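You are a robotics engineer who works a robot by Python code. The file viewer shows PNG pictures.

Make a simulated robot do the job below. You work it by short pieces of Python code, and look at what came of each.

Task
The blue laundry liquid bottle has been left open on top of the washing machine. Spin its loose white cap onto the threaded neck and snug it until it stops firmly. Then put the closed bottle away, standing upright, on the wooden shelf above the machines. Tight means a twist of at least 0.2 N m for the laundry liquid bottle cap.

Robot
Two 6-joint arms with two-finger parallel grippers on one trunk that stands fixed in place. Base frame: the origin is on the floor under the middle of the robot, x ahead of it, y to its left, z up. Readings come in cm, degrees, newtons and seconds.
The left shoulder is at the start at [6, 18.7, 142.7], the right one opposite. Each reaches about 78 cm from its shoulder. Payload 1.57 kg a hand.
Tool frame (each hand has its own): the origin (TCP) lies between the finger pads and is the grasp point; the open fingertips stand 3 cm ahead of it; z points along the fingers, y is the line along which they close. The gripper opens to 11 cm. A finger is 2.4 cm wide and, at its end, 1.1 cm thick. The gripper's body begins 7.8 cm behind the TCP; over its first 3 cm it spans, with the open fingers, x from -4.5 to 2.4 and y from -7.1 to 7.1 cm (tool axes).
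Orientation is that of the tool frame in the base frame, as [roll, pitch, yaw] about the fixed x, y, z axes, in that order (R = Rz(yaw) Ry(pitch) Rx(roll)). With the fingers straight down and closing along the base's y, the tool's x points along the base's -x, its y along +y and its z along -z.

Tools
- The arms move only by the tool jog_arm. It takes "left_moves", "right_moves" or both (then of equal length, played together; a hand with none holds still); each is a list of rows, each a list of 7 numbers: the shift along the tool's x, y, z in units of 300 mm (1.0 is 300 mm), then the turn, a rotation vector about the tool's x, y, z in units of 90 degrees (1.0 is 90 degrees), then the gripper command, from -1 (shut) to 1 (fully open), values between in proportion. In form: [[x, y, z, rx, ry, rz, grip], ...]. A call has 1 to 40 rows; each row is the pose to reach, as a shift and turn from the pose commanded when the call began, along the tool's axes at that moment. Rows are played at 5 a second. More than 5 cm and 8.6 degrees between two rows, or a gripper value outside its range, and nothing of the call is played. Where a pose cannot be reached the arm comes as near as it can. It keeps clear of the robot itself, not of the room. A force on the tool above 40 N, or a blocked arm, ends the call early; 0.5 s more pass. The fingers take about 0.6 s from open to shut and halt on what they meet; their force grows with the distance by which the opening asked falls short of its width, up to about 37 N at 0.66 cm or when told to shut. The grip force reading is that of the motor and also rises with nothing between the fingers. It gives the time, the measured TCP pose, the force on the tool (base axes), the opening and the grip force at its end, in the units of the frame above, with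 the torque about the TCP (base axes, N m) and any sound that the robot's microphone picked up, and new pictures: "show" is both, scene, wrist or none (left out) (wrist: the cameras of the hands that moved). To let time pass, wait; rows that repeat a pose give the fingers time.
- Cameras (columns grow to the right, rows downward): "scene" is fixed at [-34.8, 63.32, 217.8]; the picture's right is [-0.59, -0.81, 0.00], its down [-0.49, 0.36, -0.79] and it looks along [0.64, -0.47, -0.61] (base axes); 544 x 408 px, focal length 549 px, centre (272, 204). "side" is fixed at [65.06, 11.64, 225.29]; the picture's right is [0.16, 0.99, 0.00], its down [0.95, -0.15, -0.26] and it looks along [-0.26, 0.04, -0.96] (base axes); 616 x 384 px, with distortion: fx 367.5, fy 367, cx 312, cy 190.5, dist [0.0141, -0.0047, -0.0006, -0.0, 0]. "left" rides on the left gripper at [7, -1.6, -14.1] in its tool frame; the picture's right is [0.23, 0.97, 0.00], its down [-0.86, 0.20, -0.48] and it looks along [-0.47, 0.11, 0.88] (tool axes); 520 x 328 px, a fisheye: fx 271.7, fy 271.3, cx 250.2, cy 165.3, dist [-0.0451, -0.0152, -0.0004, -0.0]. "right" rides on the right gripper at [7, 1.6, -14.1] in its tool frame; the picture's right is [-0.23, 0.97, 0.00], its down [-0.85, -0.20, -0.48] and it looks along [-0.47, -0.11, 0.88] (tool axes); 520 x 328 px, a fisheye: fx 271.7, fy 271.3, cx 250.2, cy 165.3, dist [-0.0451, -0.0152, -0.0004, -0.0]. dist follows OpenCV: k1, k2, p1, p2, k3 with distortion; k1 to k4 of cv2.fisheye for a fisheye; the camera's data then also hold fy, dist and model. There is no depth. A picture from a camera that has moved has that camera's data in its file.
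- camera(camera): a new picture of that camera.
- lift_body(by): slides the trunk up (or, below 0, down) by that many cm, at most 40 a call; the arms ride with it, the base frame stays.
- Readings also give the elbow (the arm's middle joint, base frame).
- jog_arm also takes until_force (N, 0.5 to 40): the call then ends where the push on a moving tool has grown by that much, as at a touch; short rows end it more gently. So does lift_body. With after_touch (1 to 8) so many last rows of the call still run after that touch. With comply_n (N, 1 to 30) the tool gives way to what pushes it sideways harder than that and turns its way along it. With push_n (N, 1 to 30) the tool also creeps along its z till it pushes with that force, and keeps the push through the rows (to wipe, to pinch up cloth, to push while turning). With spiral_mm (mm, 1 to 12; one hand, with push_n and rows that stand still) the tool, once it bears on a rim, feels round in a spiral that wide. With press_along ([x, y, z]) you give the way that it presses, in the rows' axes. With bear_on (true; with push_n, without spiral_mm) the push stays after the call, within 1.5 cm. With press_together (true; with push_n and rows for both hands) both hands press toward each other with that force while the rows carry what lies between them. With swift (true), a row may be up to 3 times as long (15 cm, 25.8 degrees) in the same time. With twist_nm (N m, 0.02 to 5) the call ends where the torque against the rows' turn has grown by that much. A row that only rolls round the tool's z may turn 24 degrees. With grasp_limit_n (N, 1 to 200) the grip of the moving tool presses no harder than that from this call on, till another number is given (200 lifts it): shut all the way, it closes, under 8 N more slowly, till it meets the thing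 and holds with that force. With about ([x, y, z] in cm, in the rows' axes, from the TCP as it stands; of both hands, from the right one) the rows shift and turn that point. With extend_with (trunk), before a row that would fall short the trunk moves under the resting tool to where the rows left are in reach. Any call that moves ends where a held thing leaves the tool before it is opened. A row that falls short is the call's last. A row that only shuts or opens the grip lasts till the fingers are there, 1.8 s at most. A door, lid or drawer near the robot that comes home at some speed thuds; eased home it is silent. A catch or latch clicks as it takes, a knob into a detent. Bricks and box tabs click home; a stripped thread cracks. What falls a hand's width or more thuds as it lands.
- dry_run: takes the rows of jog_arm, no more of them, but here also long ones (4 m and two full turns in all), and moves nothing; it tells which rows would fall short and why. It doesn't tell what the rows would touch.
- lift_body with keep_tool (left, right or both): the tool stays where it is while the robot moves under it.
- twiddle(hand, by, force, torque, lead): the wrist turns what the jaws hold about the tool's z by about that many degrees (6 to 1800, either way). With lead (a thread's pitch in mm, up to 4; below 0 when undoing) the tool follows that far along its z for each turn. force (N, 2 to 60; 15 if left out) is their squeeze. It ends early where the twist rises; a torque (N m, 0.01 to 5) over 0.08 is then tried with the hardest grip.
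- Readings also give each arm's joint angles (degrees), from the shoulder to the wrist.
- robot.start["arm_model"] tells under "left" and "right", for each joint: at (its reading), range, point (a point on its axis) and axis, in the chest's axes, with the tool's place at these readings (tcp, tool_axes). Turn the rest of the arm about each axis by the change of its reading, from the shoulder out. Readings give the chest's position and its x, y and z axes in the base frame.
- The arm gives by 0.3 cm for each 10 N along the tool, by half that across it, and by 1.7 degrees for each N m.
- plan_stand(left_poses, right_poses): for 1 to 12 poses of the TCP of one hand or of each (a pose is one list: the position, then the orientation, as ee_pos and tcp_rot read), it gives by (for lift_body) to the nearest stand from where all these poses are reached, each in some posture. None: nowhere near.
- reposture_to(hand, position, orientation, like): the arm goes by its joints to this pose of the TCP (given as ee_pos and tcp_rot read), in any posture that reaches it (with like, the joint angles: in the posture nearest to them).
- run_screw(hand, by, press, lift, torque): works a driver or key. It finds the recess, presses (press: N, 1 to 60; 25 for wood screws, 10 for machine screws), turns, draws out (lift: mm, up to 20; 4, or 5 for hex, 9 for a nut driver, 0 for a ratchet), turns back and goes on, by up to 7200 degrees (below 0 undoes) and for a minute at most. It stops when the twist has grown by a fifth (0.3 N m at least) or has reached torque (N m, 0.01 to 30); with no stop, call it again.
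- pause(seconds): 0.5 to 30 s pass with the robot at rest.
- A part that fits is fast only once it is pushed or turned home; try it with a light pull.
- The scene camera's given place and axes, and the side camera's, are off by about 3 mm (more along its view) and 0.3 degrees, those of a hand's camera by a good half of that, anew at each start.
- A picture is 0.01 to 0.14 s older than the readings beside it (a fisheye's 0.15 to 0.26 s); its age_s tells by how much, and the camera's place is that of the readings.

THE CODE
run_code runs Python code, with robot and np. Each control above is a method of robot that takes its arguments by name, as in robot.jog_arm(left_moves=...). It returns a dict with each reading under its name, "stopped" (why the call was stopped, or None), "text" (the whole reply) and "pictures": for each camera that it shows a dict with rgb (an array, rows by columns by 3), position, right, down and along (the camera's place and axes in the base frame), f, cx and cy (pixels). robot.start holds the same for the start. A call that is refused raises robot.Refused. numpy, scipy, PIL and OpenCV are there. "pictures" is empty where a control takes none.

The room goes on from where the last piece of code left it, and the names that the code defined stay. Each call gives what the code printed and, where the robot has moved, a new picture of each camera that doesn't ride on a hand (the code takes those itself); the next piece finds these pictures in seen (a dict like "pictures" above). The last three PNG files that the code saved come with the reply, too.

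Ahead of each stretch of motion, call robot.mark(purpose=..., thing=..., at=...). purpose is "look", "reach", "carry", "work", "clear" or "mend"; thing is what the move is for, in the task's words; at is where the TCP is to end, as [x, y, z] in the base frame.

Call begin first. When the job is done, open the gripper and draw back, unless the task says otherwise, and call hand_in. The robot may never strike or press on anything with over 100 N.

Request:
begin()

```text
The code runs in /workdir/runs/start0.
time: 0.0
left_ee_pos: [28.09, 19.91, 159.86]
left_tcp_rot: [180.0, 0.1, 179.9]
left_force: [-1.3, 0.2, 0.4]
left_moment: [-0.01, -0.04, -0.02]
left_grip_width: 10.99
left_gripper_force: 0.1
left_joint angles: [3.0, -6.4, 0.0, 73.9, 0.0, 112.5, -3.0]
left_elbow: [6.28, 18.66, 171.63]
right_ee_pos: [26.89, -8.26, 159.75]
right_tcp_rot: [-180.0, -0.1, -180.0]
right_force: [-0.8, 1.4, -0.6]
right_moment: [0.01, 0.02, 0.02]
right_grip_width: 11.0
right_gripper_force: 0.0
right_joint angles: [-26.7, -3.8, 0.0, 71.2, 0.0, 112.6, 26.7]
right_elbow: [7.62, -18.21, 171.38]
trunk travel left (down, up): [-95.5, 3.5]
chest position: [0.04, 0.0, 142.65]
chest axes: [[1.0, -0.0002, 0.0], [0.0002, 1.0, -0.0002], [0.0, 0.0002, 1.0]]
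at 0 s; pictures: scene, side
```

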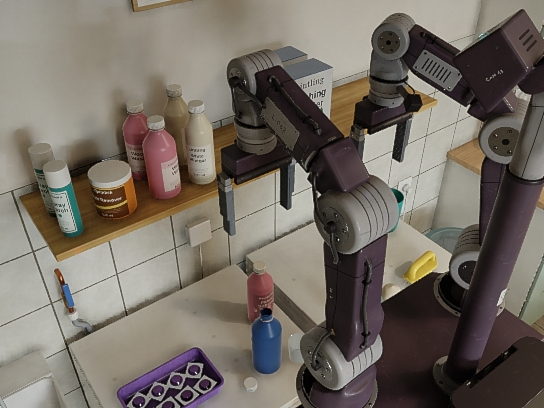

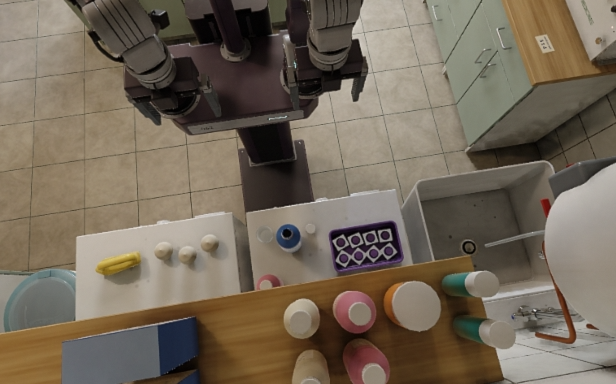

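```python
import cv2
from PIL import Image
st=robot.start
print(st.keys())
for k,v in st['pictures'].items():
    print(k,{a:(b if a!='rgb' else b.shape) for a,b in v.items()})
print(st['arm_model'])
def crop(p,box,s,name):
    im=Image.fromarray(p['rgb']).crop(box)
    im=im.resize((im.width*s,im.height*s),Image.BICUBIC); im.save(name)
P=st['pictures']
crop(P['scene'],(200,240,340,408),6,'a.png')
crop(P['side'],(235,200,345,300),8,'b.png')
L=robot.camera(camera='left'); R=robot.camera(camera='right')
print(L.keys())
Image.fromarray(np.vstack([L['pictures']['left']['rgb'],R['pictures']['right']['rgb']])).resize((1040,1312),Image.BICUBIC).save('c.png')
```

```text
dict_keys(['stopped', 'text', 'time', 'left_ee_pos', 'left_tcp_rot', 'left_force', 'left_moment', 'left_grip_width', 'left_gripper_force', 'left_joint angles', 'left_elbow', 'right_ee_pos', 'right_tcp_rot', 'right_force', 'right_moment', 'right_grip_width', 'right_gripper_force', 'right_joint angles', 'right_elbow', 'trunk travel left (down, up)', 'chest position', 'chest axes', 'pictures', 'arm_model'])
scene {'position': array([-34.8 ,  63.32, 217.8 ]), 'right': array([-0.591 , -0.8066,  0.    ]), 'down': array([-0.4902,  0.3592, -0.7941]), 'along': array([ 0.6406, -0.4694, -0.6077]), 'f': 549.3, 'cx': 272.0, 'cy': 204.0, 'age_s': 0.041, 'rgb': (408, 544, 3)}
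right {'position': array([ 19.8 ,  -6.53, 173.99]), 'right': array([ 0.2278,  0.9737, -0.0011]), 'down': array([ 0.8555, -0.1997,  0.4777]), 'along': array([ 0.465 , -0.1097, -0.8785]), 'f': 271.7, 'cx': 250.2, 'cy': 165.3, 'fy': 271.3, 'dist': array([-0.0451, -0.0152, -0.0004, -0.    ]), 'model': 'fisheye', 'age_s': 0.237, 'rgb': (328, 520, 3)}
left {'position': array([ 21.09,  18.3 , 173.98]), 'right': array([-0.2276,  0.9737,  0.001 ]), 'down': array([0.856 , 0.1995, 0.477 ]), 'along': array([ 0.4643,  0.1094, -0.8789]), 'f': 271.7, 'cx': 250.2, 'cy': 165.3, 'fy': 271.3, 'dist': array([-0.0451, -0.0152, -0.0004, -0.    ]), 'model': 'fisheye', 'age_s': 0.229, 'rgb': (328, 520, 3)}
side {'position': array([ 65.06,  11.64, 225.29]), 'right': array([0.159 , 0.9873, 0.    ]), 'down': array([ 0.9523, -0.1534, -0.2639]), 'along': array([-0.2605,  0.042 , -0.9646]), 'f': 367.5, 'cx': 312.0, 'cy': 190.5, 'fy': 367.0, 'dist': array([ 0.0141, -0.0047, -0.0006, -0.    ,  0.    ]), 'model': 'radial', 'age_s': 0.034, 'rgb': (384, 616, 3)}
{'left': {'at': [3.0, -6.44, 0.0, 73.91, -0.02, 112.53, -3.01], 'range': [[-129.0, 129.0], [-18.0, 155.0], [0.0, 0.0], [2.0, 147.0], [-164.0, 164.0], [-55.0, 115.0], [-172.0, 172.0]], 'point': [[5.99, 18.7, -9.96], [5.99, 18.7, 0.04], [5.03, 18.65, 8.55], [6.11, 18.7, 28.8], [12.25, 19.02, 34.97], [28.01, 19.85, 41.51], [28.01, 19.85, 34.51]], 'axis': [[0.0, -0.0002, 1.0], [-0.0523, 0.9986, 0.0002], [0.0, 0.0, 0.0], [-0.0523, 0.9986, 0.0002], [-0.9224, -0.0482, -0.3832], [-0.0525, 0.9986, 0.0006], [0.0001, -0.0006, 1.0]], 'slides': [False, False, False, False, False, False, False], 'tcp': [28.01, 19.86, 17.21], 'tool_axes': [[-1.0, 0.0001, 0.0001], [0.0001, 1.0, 0.0006], [-0.0001, 0.0006, -1.0]]}, 'right': {'at': [-26.69, -3.81, 0.0, 71.2, 0.01, 112.61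, 26.73], 'range': [[-129.0, 129.0], [-18.0, 155.0], [0.0, 0.0], [2.0, 147.0], [-164.0, 164.0], [-55.0, 115.0], [-172.0, 172.0]], 'point': [[5.99, -18.77, -9.97], [5.99, -18.77, 0.03], [5.49, -19.03, 8.58], [7.27, -18.14, 28.76], [12.76, -15.38, 34.93], [26.85, -8.3, 41.5], [26.85, -8.29, 34.5]], 'axis': [[0.0, 0.0002, -1.0], [-0.4492, 0.8934, 0.0002], [0.0, 0.0, 0.0], [-0.4492, 0.8934, 0.0002], [0.8248, 0.4146, 0.3846], [-0.4493, 0.8934, 0.0004], [0.0, 0.0005, -1.0]], 'slides': [False, False, False, False, False, False, False], 'tcp': [26.85, -8.28, 17.2], 'tool_axes': [[-1.0, 0.0006, 0.0], [0.0006, 1.0, 0.0005], [0.0, 0.0005, -1.0]]}}
dict_keys(['stopped', 'text', 'taken', 'pictures'])
at 0 s; pictures: a.png, b.png, c.png
```

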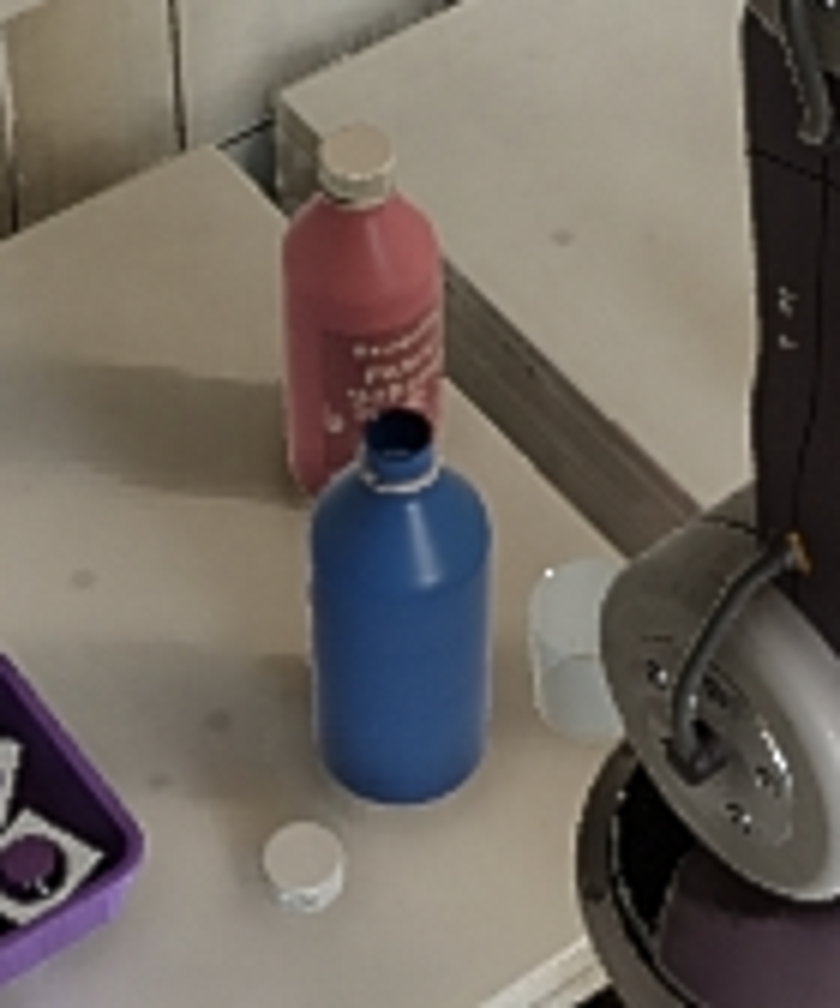

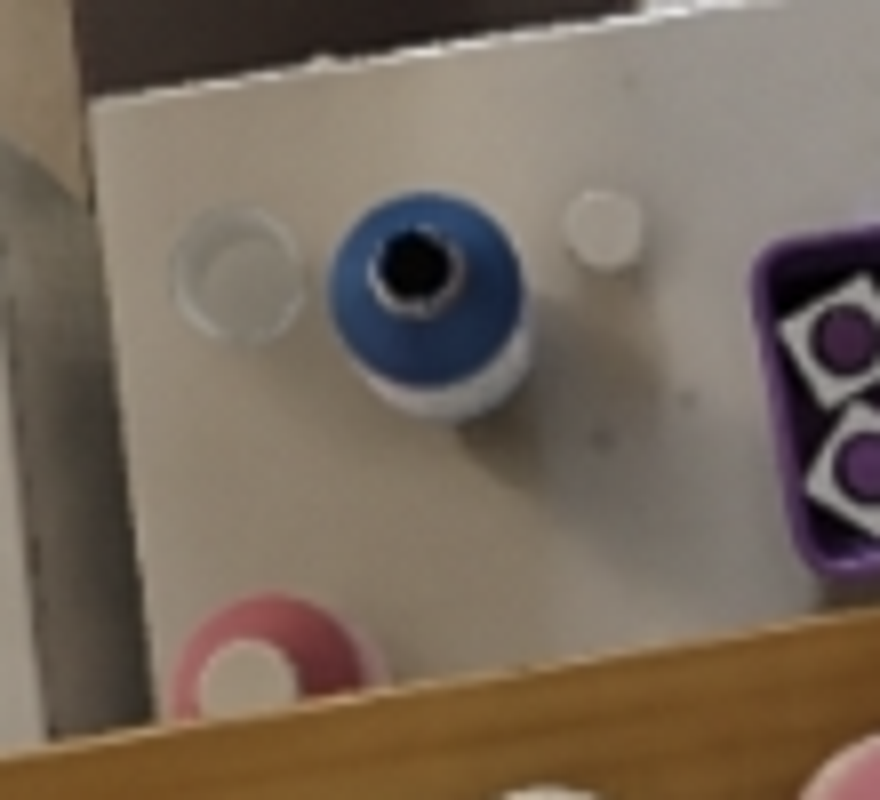

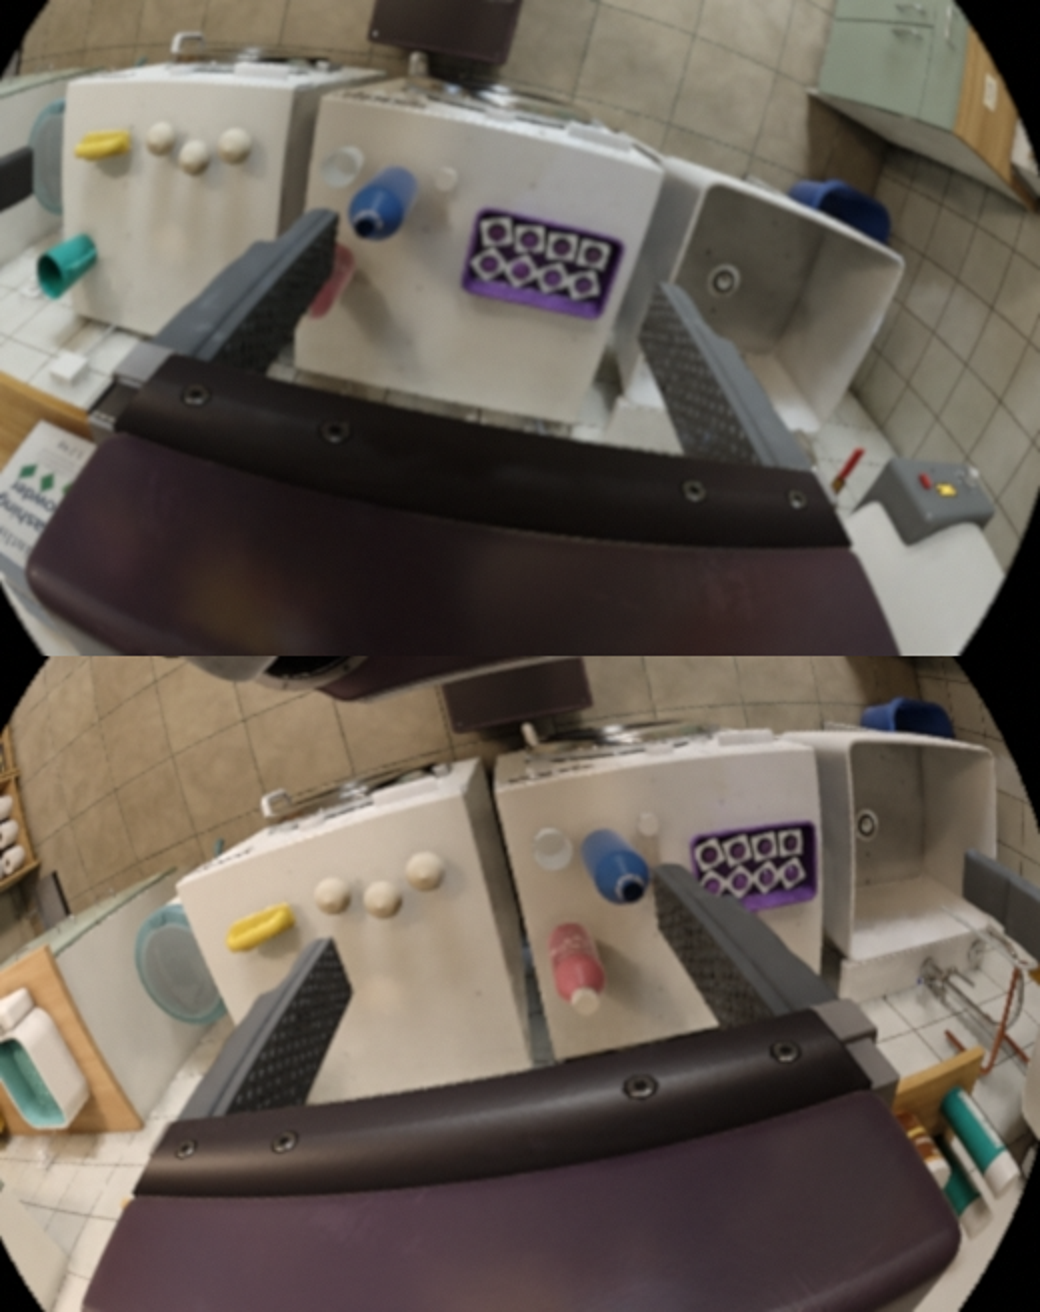

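```python
from scipy.spatial.transform import Rotation as Rot
from scipy.optimize import least_squares
def Kof(p): return np.array([[p['f'],0,p['cx']],[0,p.get('fy',p['f']),p['cy']],[0,0,1.]])
def Rc(p): return np.array([p['right'],p['down'],p['along']],float)
def ray(p,uv):
    uv=np.array(uv,float).reshape(-1,1,2)
    if p.get('model')=='fisheye': n=cv2.fisheye.undistortPoints(uv,Kof(p),np.array(p['dist'],float))
    elif 'dist' in p: n=cv2.undistortPoints(uv,Kof(p),np.array(p['dist'],float))
    else: n=cv2.undistortPoints(uv,Kof(p),None)
    d=np.append(n.ravel(),1)@Rc(p); return d/np.linalg.norm(d)
def proj(p,X):
    X=np.array(X,float).reshape(-1,3); c=(X-p['position'])@Rc(p).T
    if p.get('model')=='fisheye':
        r=np.hypot(c[:,0],c[:,1]); th=np.arctan2(r,c[:,2]); k=p['dist']
        td=th*(1+k[0]*th**2+k[1]*th**4+k[2]*th**6+k[3]*th**8)
        s=td/np.maximum(r,1e-9)
        return np.c_[c[:,0]*s*p['f']+p['cx'],c[:,1]*s*p['fy']+p['cy']]
    u,_=cv2.projectPoints(c,np.zeros(3),np.zeros(3),Kof(p),np.array(p.get('dist',np.zeros(5)),float))
    return u.reshape(-1,2)
def tri(obs):
    A=np.zeros((3,3));b=np.zeros(3)
    for p,uv in obs:
        d=ray(p,uv);M=np.eye(3)-np.outer(d,d);A+=M;b+=M@p['position']
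    X=np.linalg.solve(A,b)
    return X.round(2),[ (proj(p,X)[0]-uv).round(1).tolist() for p,uv in obs]
def onz(p,uv,z):
    d=ray(p,uv);return (p['position']+d*(z-p['position'][2])/d[2]).round(2)
S,D,CL,CR=P['scene'],P['side'],L['pictures']['left'],R['pictures']['right']
def a(x,y): return (200+(x+.5)/6-.5,240+(y+.5)/6-.5)
def b(x,y): return (235+(x+.5)/8-.5,200+(y+.5)/8-.5)
def c(x,y): return ((x+.5)/2-.5,((y%656)+.5)/2-.5)
print('neck',tri([(S,a(398,432)),(D,b(415,264)),(CL,c(364,227)),(CR,c(631,888))]))
print('cap top',tri([(S,a(303,858)),(D,b(604,229)),(CL,c(445,180)),(CR,c(649,825))]))
print('pink cap',tri([(S,a(357,149)),(D,b(247,686)),(CR,c(585,1001))]))
print('washer corner',tri([(D,b(92,102)),(CL,c(322,97)),(CR,c(496,783))]))
print('washer back corner',tri([(S,a(218,148)),(CL,c(296,368))]))
crop(S,(0,60,272,280),4,'a.png')
crop(D,(0,220,616,384),2,'b.png')
crop(S,(200,20,472,240),4,'c.png')
```

```text
neck (array([ 45.62,   5.81, 105.82]), [[1.8, 0.5], [-1.5, 0.5], [1.8, -0.3], [1.7, 1.5]])
cap top (array([42.12, 14.16, 85.47]), [[1.0, 0.2], [-1.1, 0.5], [1.1, 0.1], [0.9, 0.3]])
pink cap (array([ 61.22,  -2.94, 105.95]), [[1.6, 1.0], [-1.2, 0.8], [2.4, 0.6]])
washer corner (array([31.1 , -9.83, 83.1 ]), [[-1.5, -0.4], [1.8, -1.7], [0.8, 2.5]])
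washer back corner (array([ 89.35, -11.27,  80.2 ]), [[-0.5, -0.3], [-0.2, -0.5]])
at 0 s; pictures: a.png, b.png, c.png
```

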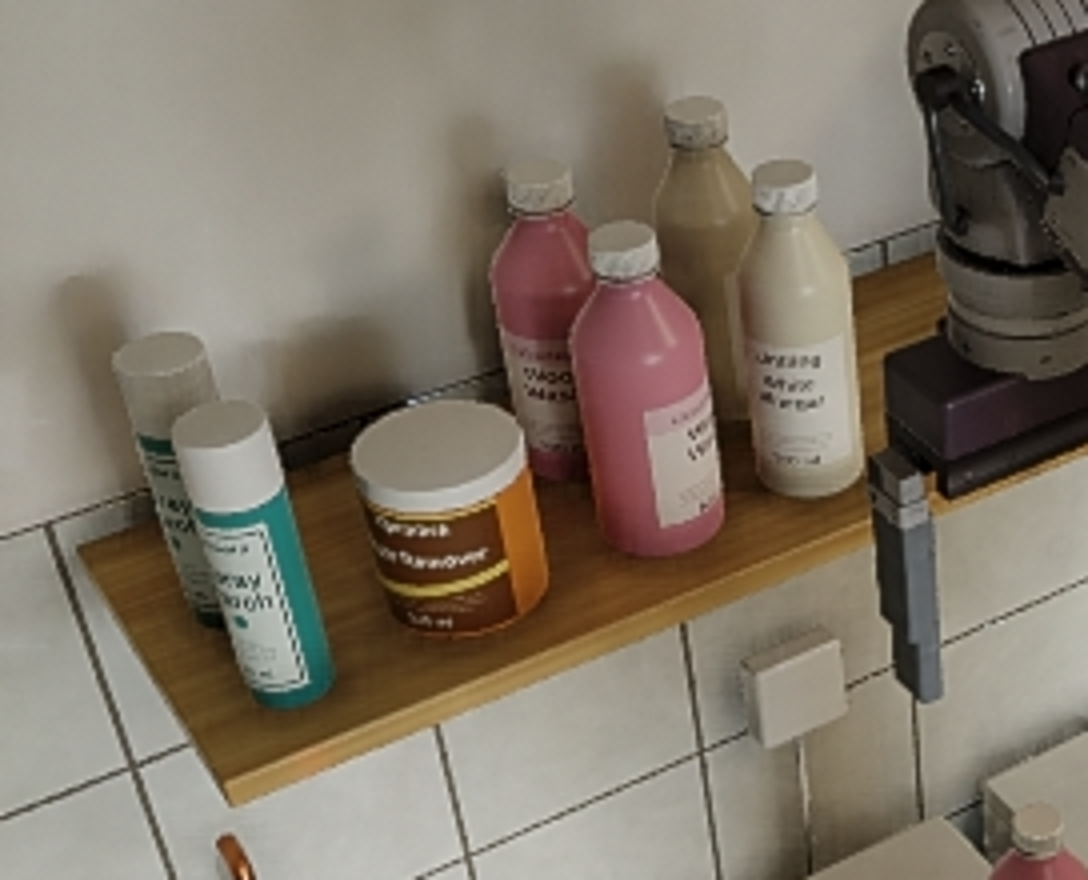

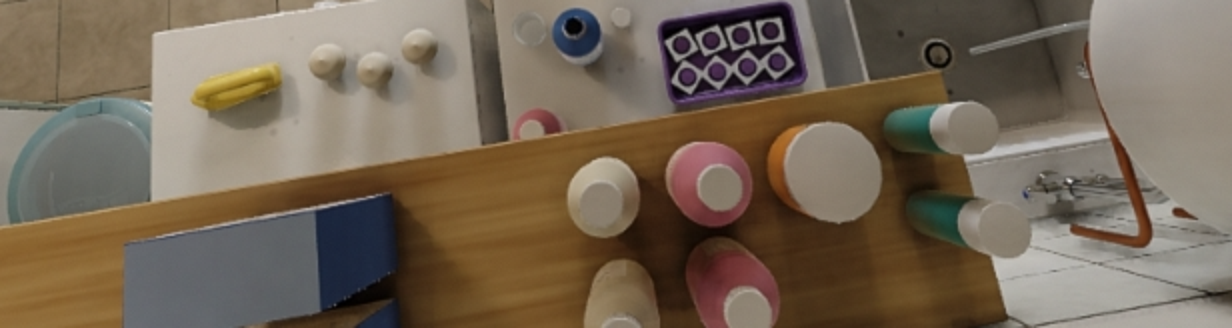

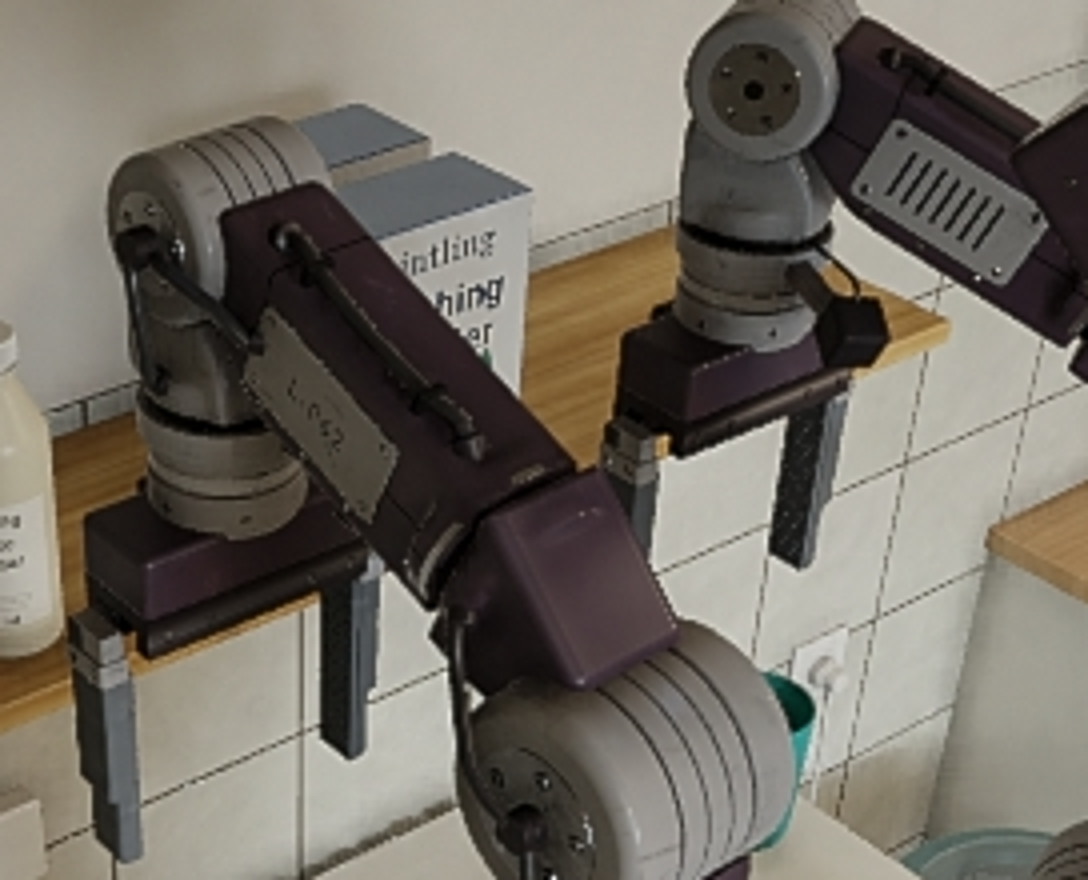

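```python
def mk(x0,y0,s): return lambda x,y:(x0+(x+.5)/s-.5,y0+(y+.5)/s-.5)
a2=mk(0,60,4);b2=mk(0,220,2);c2=mk(200,20,4)
print('shelf corner',tri([(S,a2(227,781)),(D,b2(940,71))]))
print('white cap',tri([(S,a2(784,174)),(D,b2(600,202))]))
print('pink cap',tri([(S,a2(622,238)),(D,b2(719,187))]))
print('jar',tri([(S,a2(437,446)),(D,b2(832,172))]))
print('spray',tri([(S,a2(220,425)),(D,b2(973,127))]))
for z in (143,144,145,146):
    print(z,'edge',onz(D,b2(940,71),z),onz(D,b2(480,146),z),onz(D,b2(0,228),z),'S',onz(S,a2(227,781),z),onz(S,c2(947,320),z),onz(S,a2(78,549),z))
    print('  box',onz(D,b2(391,193),z),onz(D,b2(397,274),z),onz(D,b2(395,298),z))
print('box top',tri([(S,c2(532,189)),(D,b2(125,243))]))
print('cup', tri([(D,b(238,273)),(CR,c(552,850)),(CL,c(341,168))]))
print('balls',tri([(D,b2(419,45)),(CR,c(425,871)),(CL,c(235,145))]),tri([(D,b2(374,69)),(CR,c(381,899)),(CL,c(195,155))]))
print('dryer corner',tri([(D,(232,213)),(CR,c(463,795)),(CL,c(293,84))]))
crop(CR,(240,60,380,190),7,'a.png');crop(CL,(140,50,280,170),7,'b.png')
```

```text
shelf corner (array([ 62.83,  49.41, 137.55]), [[-1.0, -0.2], [-1.0, -0.2]])
white cap (array([ 69.63,   8.85, 158.44]), [[0.4, -0.0], [0.5, 0.2]])
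pink cap (array([ 70.12,  19.26, 157.36]), [[0.2, -0.0], [0.2, 0.1]])
jar (array([ 71.2 ,  31.82, 147.57]), [[-0.0, -0.0], [-0.1, -0.0]])
spray (array([ 68.72,  43.52, 154.95]), [[-0.8, -0.2], [-1.0, -0.2]])
143 edge [ 63.05  47.26 143.  ] [ 62.95  -3.78 143.  ] [ 63.11 -53.88 143.  ] S [ 56.02  50.2  143.  ] [ 56.39 -64.24 143.  ] [ 80.27  50.46 143.  ]
  box [ 66.21 -13.58 143.  ] [ 74.22 -13.56 143.  ] [ 76.44 -13.93 143.  ]
144 edge [ 63.07  46.83 144.  ] [ 62.97  -3.6  144.  ] [ 63.13 -53.09 144.  ] S [ 54.81  50.37 144.  ] [ 55.17 -62.54 144.  ] [ 78.73  50.63 144.  ]
  box [ 66.2  -13.28 144.  ] [ 74.11 -13.25 144.  ] [ 76.3  -13.62 144.  ]
145 edge [ 63.1  46.4 145. ] [ 63.    -3.41 145.  ] [ 63.15 -52.29 145.  ] S [ 53.6   50.55 145.  ] [ 53.95 -60.83 145.  ] [ 77.19  50.8  145.  ]
  box [ 66.18 -12.97 145.  ] [ 73.99 -12.95 145.  ] [ 76.17 -13.31 145.  ]
146 edge [ 63.12  45.96 146.  ] [ 63.02  -3.22 146.  ] [ 63.18 -51.49 146.  ] S [ 52.38  50.72 146.  ] [ 52.73 -59.12 146.  ] [ 75.66  50.97 146.  ]
  box [ 66.17 -12.67 146.  ] [ 73.88 -12.64 146.  ] [ 76.03 -13.   146.  ]
box top (array([ 66.47, -30.99, 158.42]), [[0.7, -0.4], [1.4, 0.3]])
cup (array([42.13, -3.05, 89.63]), [[-1.3, 0.5], [1.3, -0.1], [0.4, -0.5]])
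balls (array([ 41.45, -24.21,  87.16]), [[-1.7, 0.1], [1.4, -0.2], [0.5, -0.1]]) (array([ 44.41, -33.11,  86.61]), [[-2.1, -0.0], [1.5, -0.5], [0.5, 0.3]])
dryer corner (array([ 30.55, -15.45,  83.66]), [[-2.0, -0.5], [0.4, -1.0], [1.3, 1.7]])
at 0 s; pictures: a.png, b.png
```

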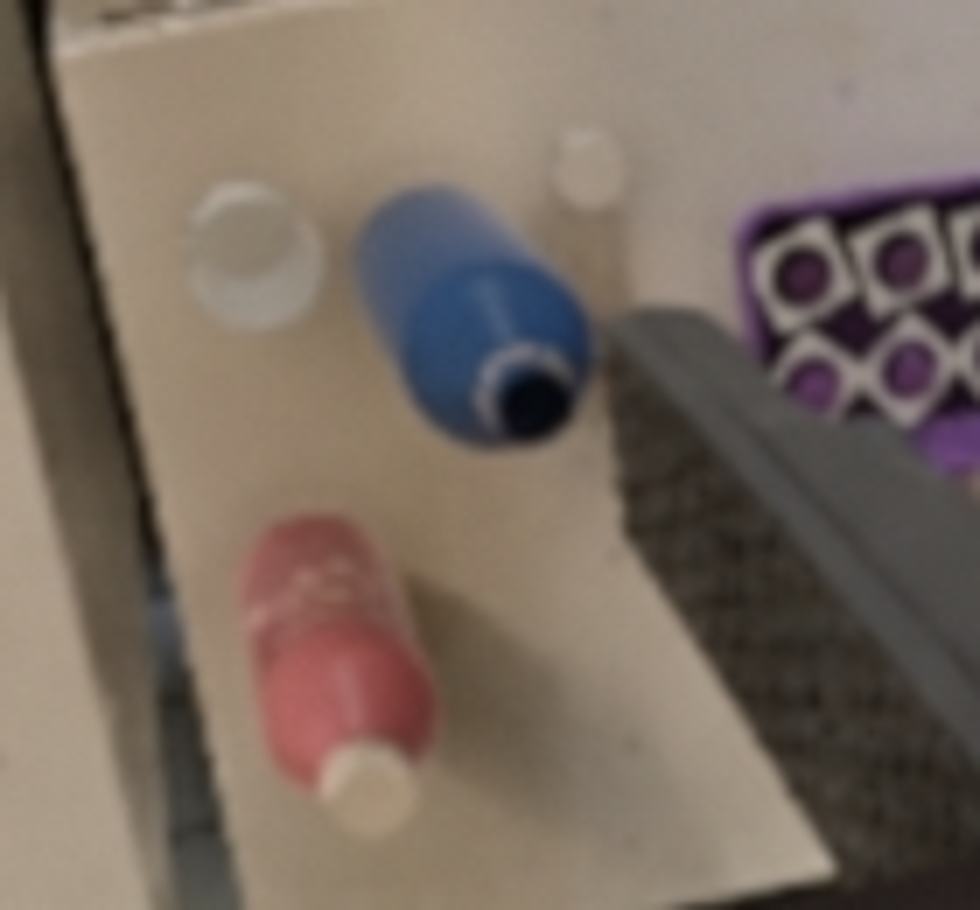

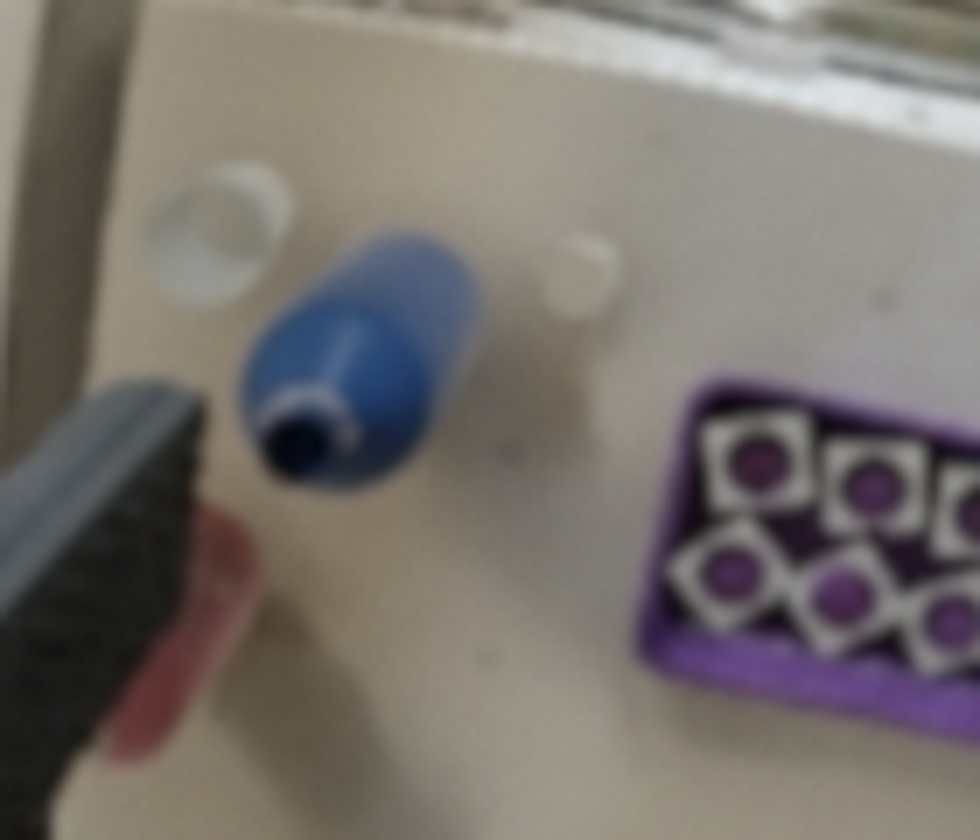

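```python
AM=st['arm_model']
def fk(h,q,full=False):
    m=AM[h];Rm=np.eye(3);t=np.zeros(3);pts=[]
    for i in range(7):
        p=np.array(m['point'][i]);ax=np.array(m['axis'][i]);pts.append(Rm@p+t)
        if np.linalg.norm(ax)<.5: continue
        r=Rot.from_rotvec(ax/np.linalg.norm(ax)*np.radians(q[i]-m['at'][i])).as_matrix()
        t=t+Rm@(p-r@p);Rm=Rm@r
    out=(Rm@np.array(m['tcp'])+t,Rm@np.array(m['tool_axes']).T)
    return out+(np.array(pts),) if full else out
idx=[0,1,3,4,5,6]
def ik(h,pos,Rm,zs,q0=None):
    m=AM[h];rg=np.array(m['range'])[idx]
    q0=np.array(m['at'] if q0 is None else q0,float)
    def f(x):
        q=np.zeros(7);q[idx]=x;p,r=fk(h,q)
        return np.r_[p+[0.04,0,zs]-pos,Rot.from_matrix(r@Rm.T).as_rotvec()*30]
    s=least_squares(f,np.clip(q0[idx],rg[:,0]+.01,rg[:,1]-.01),bounds=(rg[:,0],rg[:,1]))
    q=np.zeros(7);q[idx]=s.x
    return q.round(1),round(float(np.linalg.norm(s.fun)),2)
Rdown=np.diag([-1.,1,-1])
def Rz(d): return Rot.from_euler('z',d,degrees=True).as_matrix()
def Ry(d): return Rot.from_euler('y',d,degrees=True).as_matrix()
def ori(yaw,dip,roll=0): return Rz(yaw)@Ry(-(90-dip))@Rdown@Rz(roll)
np.set_printoptions(suppress=True,linewidth=160)
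for B in ([45.6,5.8],[48.6,4.8]):
  for zs in (103,106,109):
    print(B,zs,'L neck',ik('left',B+[111.5],ori(0,90),zs),'cap',ik('left',[42.1,14.2,87.3],ori(-60,90),zs))
    for dip in (10,20,30):
        u=ori(30,dip)[:,2]
        print('    R',dip,ik('right',B+[96],ori(30,dip),zs),ik('right',np.array(B+[96])-8*u,ori(30,dip),zs))
for dip in (10,20,30):
    for zs in (130,140,146): print('shelf',dip,zs,ik('right',[71,-5.5,150],ori(10,dip),zs))
for z in (125,132): print(onz(D,(188,135),z),onz(D,(303,120),z),onz(D,(183,126),z),onz(D,(302,110),z))
```

```text
[45.6, 5.8] 103 L neck (array([-18. ,  34. ,   0. ,  37.9,   0. , 108.1,  18.1]), 0.0) cap (array([ -7.1,  27.4,   0. , 107.2,   0. ,  45.4, -52.9]), 0.0)
    R 10 (array([-33.5,  21.8,   0. , 140.3,   4.1, -55. ,  -1.3]), 4.54) (array([-37. ,  15.2,   0. , 147. ,   9.5, -55. ,  -3.3]), 7.45)
    R 20 (array([-33.6,  23.1,   0. , 142.2,   4.1, -55. ,  -1.1]), 0.21) (array([-36. ,   6.7,   0. , 147. ,   9.7, -39.8,  -5. ]), 4.59)
    R 30 (array([-33.4,  17.2,   0. , 137.1,   5.2, -34.3,  -2.6]), 0.0) (array([-34.7,  -1.5,   0. , 147. ,   9.8, -24.7,  -6.6]), 0.95)
[45.6, 5.8] 106 L neck (array([-18. ,  30. ,   0. ,  52.3,   0. ,  97.7,  18.1]), 0.0) cap (array([ -7.1,  31.2,   0. , 108.9,   0. ,  39.9, -52.9]), 0.0)
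    R 10 (array([-33.5,  26.1,   0. , 138.4,   4. , -55. ,  -1.2]), 5.99) (array([-36.3,  18.2,   0. , 147. ,   8.2, -55. ,  -2.5]), 8.4)
    R 20 (array([-33.5,  27.2,   0. , 140.4,   4. , -55. ,  -1. ]), 1.64) (array([-36.4,  16.6,   0. , 147. ,   8.8, -49.8,  -3.1]), 5.22)
    R 30 (array([-33.4,  23.4,   0. , 138.1,   4.4, -41.5,  -1.6]), 0.0) (array([-34.7,   5.5,   0. , 147. ,   8.3, -30.6,  -4.7]), 1.94)
[45.6, 5.8] 109 L neck (array([-18. ,  28.3,   0. ,  62.1,   0. ,  89.6,  18.1]), 0.0) cap (array([ -7.1,  35.5,   0. , 109.8,   0. ,  34.7, -52.9]), 0.0)
    R 10 (array([-33.5,  30.7,   0. , 136. ,   4. , -55. ,  -1. ]), 7.35) (array([-35.8,  21. ,   0. , 147. ,   7.3, -55. ,  -1.9]), 9.5)
    R 20 (array([-33.5,  31.6,   0. , 138.1,   3.9, -55. ,  -0.8]), 3.0) (array([-36.1,  23. ,   0. , 147. ,   7.8, -55. ,  -1.8]), 5.53)
    R 30 (array([-33.3,  30.1,   0. , 138.3,   3.9, -48.4,  -0.9]), 0.0) (array([-34.9,  13.4,   0. , 147. ,   7.2, -38. ,  -3.1]), 2.63)
[48.6, 4.8] 103 L neck (array([-18.1,  44.5,   0. ,  19.1,   0. , 115. ,  18.1]), 1.19) cap (array([ -7.1,  27.4,   0. , 107.2,   0. ,  45.4, -52.9]), 0.0)
    R 10 (array([-28.1,  25.4,   0. , 135.8,  -2.2, -55. ,   0.7]), 3.96) (array([-26.9,  15.2,   0. , 147. ,  -3.9, -55. ,   1.3]), 5.93)
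    R 20 (array([-28.1,  25.5,   0. , 137.5,  -2.3, -53.1,   0.7]), 0.0) (array([-27.1,  10.3,   0. , 147. ,  -4.1, -45. ,   1.8]), 2.85)
    R 30 (array([-28.2,  19.9,   0. , 132.1,  -2.9, -32. ,   1.6]), 0.0) (array([-27.6,   1.9,   0. , 145.3,  -4.5, -27.3,   2.8]), 0.0)
[48.6, 4.8] 106 L neck (array([-18.1,  43.7,   0. ,  27.1,   0. , 109.2,  18.1]), 0.0) cap (array([ -7.1,  31.2,   0. , 108.9,   0. ,  39.9, -52.9]), 0.0)
    R 10 (array([-28.1,  29.6,   0. , 133.9,  -2.2, -55. ,   0.6]), 5.33) (array([-27.1,  18. ,   0. , 147. ,  -3.5, -55. ,   1. ]), 7.14)
    R 20 (array([-28.1,  30.3,   0. , 136.2,  -2.2, -55. ,   0.5]), 0.97) (array([-27. ,  19.3,   0. , 147. ,  -3.8, -54.1,   1.1]), 3.35)
    R 30 (array([-28.2,  25.7,   0. , 133. ,  -2.5, -38.7,   1. ]), 0.0) (array([-27.6,   8.5,   0. , 147. ,  -3.6, -35.3,   1.7]), 0.27)
[48.6, 4.8] 109 L neck (array([-18.1,  38. ,   0. ,  45.1,   0. ,  96.9,  18.1]), 0.0) cap (array([ -7.1,  35.5,   0. , 109.8,   0. ,  34.7, -52.9]), 0.0)
    R 10 (array([-28.1,  34.2,   0. , 131.4,  -2.2, -55. ,   0.6]), 6.63) (array([-27.2,  20.8,   0. , 147. ,  -3.3, -55. ,   0.8]), 8.48)
    R 20 (array([-28.1,  34.7,   0. , 133.9,  -2.1, -55. ,   0.5]), 2.26) (array([-27.2,  22.7,   0. , 147. ,  -3.4, -55. ,   0.7]), 3.88)
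    R 30 (array([-28.2,  31.8,   0. , 133.2,  -2.2, -45. ,   0.6]), 0.0) (array([-27.5,  15.9,   0. , 147. ,  -3.2, -42.2,   1.1]), 0.86)
shelf 10 130 (array([-12.4,  29.7,   0. ,  65.5, -26.6,   5.4,  26.9]), 0.0)
shelf 10 140 (array([-12.4,  32.9,   0. ,  83. ,   8.7, -16.1,  -7.9]), 0.0)
shelf 10 146 (array([-12.4,  38. ,   0. ,  88.5,   5.3, -26.6,  -4.4]), 0.0)
shelf 20 130 (array([-12.4,  34.8,   0. ,  47.4,  -4.8,  27.9,   5. ]), 0.0)
shelf 20 140 (array([-12.4,  33.2,   0. ,  73. , -30.2,   4.4,  31. ]), 0.0)
shelf 20 146 (array([-12.4,  36.5,   0. ,  81.1,  16.3,  -7.9, -15.4]), 0.0)
shelf 30 130 (array([-12.3,  48.2,   0. ,  14.2,  -2.3,  56.3,   2.4]), 1.13)
shelf 30 140 (array([-12.3,  37.3,   0. ,  57.1,  -4.6,  25.7,   5.2]), 0.0)
shelf 30 146 (array([-12.3,  38.2,   0. ,  69.1,  -8.9,  12.9,   9.8]), 0.0)
[ 15.43 -17.35 125.  ] [ 15.99  16.83 125.  ] [ 12.3 -18.6 125. ] [ 12.69  17.03 125.  ]
[ 18.89 -15.33 132.  ] [ 19.42  16.47 132.  ] [ 15.99 -16.49 132.  ] [ 16.35  16.66 132.  ]
at 0 s; pictures: none, as the robot has not moved
```

```python
robot.mark(purpose='reach',thing='blue laundry liquid bottle',at=[44.8,5.3,95.5])
r=robot.lift_body(by=-37)
print(r['text'])
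def cam(n): return robot.camera(camera=n)['pictures'][n]
CL1,CR1=cam('left'),cam('right')
crop(CL1,(0,0,520,328),2,'a.png');crop(CR1,(0,0,520,328),2,'b.png')
```

```text
time: 5.1
left_ee_pos: [27.96, 19.83, 122.95]
left_tcp_rot: [180.0, 0.1, 179.9]
left_force: [0.2, 0.4, -0.4]
left_moment: [0.02, -0.04, -0.01]
left_grip_width: 10.99
left_gripper_force: 0.0
left_joint angles: [3.0, -6.5, 0.0, 74.0, 0.0, 112.5, -3.0]
left_elbow: [6.1, 18.66, 134.53]
right_ee_pos: [26.84, -8.26, 122.94]
right_tcp_rot: [-180.0, -0.1, -180.0]
right_force: [-0.1, 0.3, 0.2]
right_moment: [-0.02, -0.03, 0.0]
right_grip_width: 11.0
right_gripper_force: 0.0
right_joint angles: [-26.6, -3.7, 0.0, 71.2, 0.0, 112.6, 26.7]
right_elbow: [7.22, -18.27, 134.53]
trunk travel left (down, up): [-58.5, 40.5]
chest position: [0.1, 0.02, 105.74]
chest axes: [[1.0, 0.0, 0.0], [0.0, 1.0, -0.0002], [0.0, 0.0002, 1.0]]
at 5 s; pictures: scene, side, a.png, b.png
```

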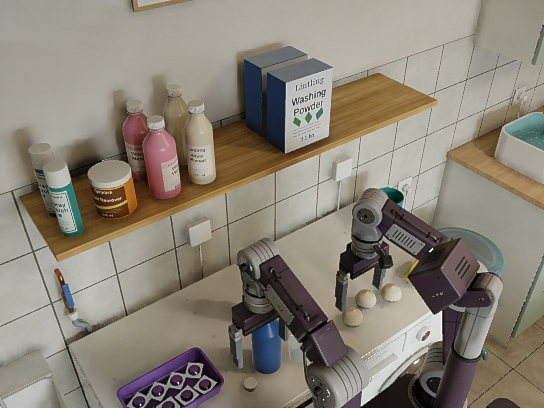

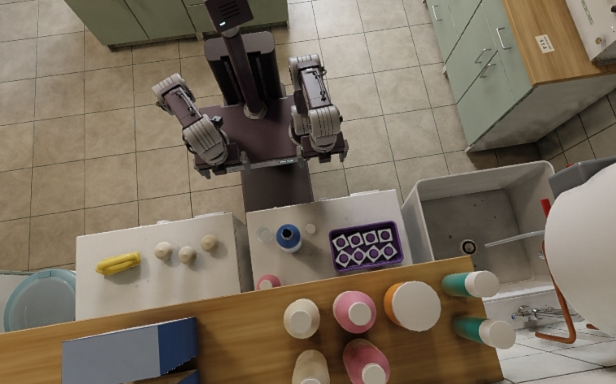

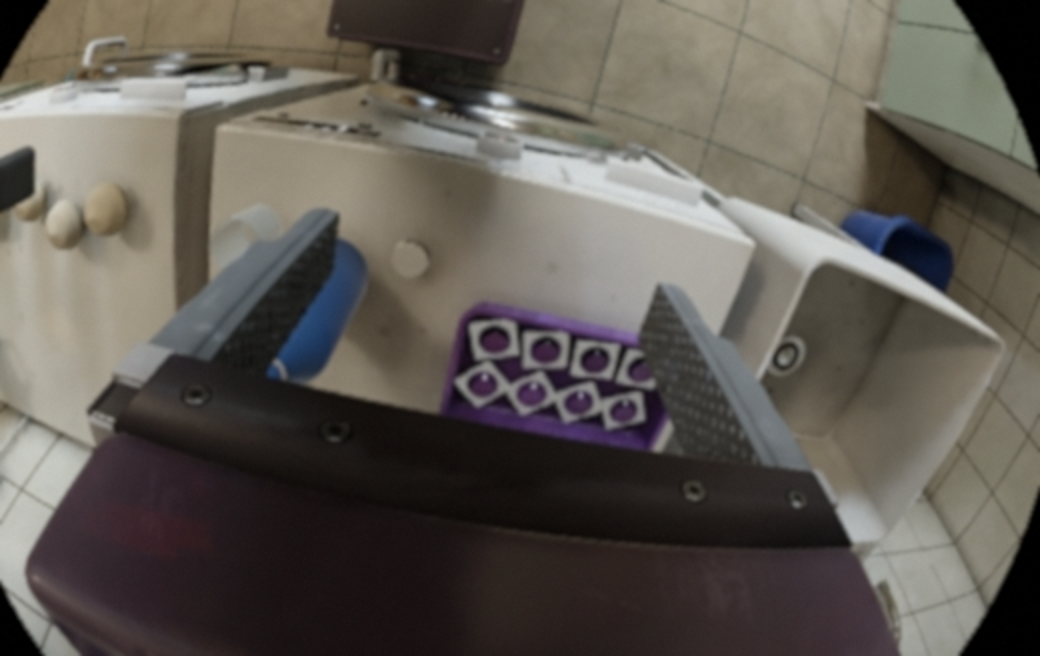

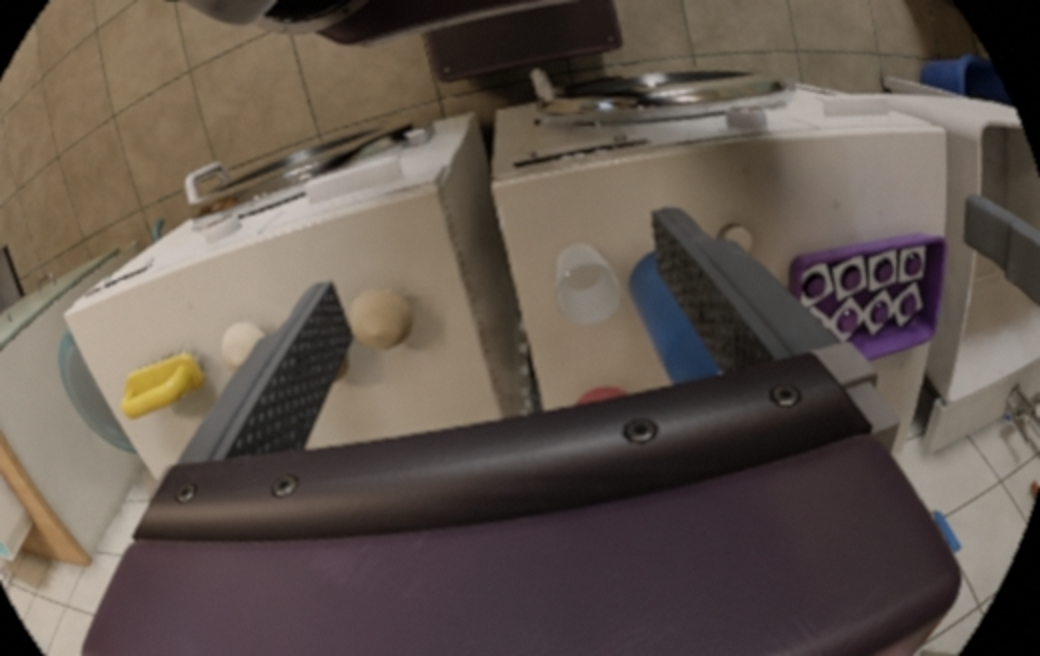

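```python
S1,D1=seen['scene'],seen['side']
crop(CL1,(90,40,390,230),4,'a.png');crop(CR1,(230,50,490,220),4,'b.png');crop(D,(225,180,415,290),6,'c.png')
```

```text
at 5 s; pictures: a.png, b.png, c.png
```

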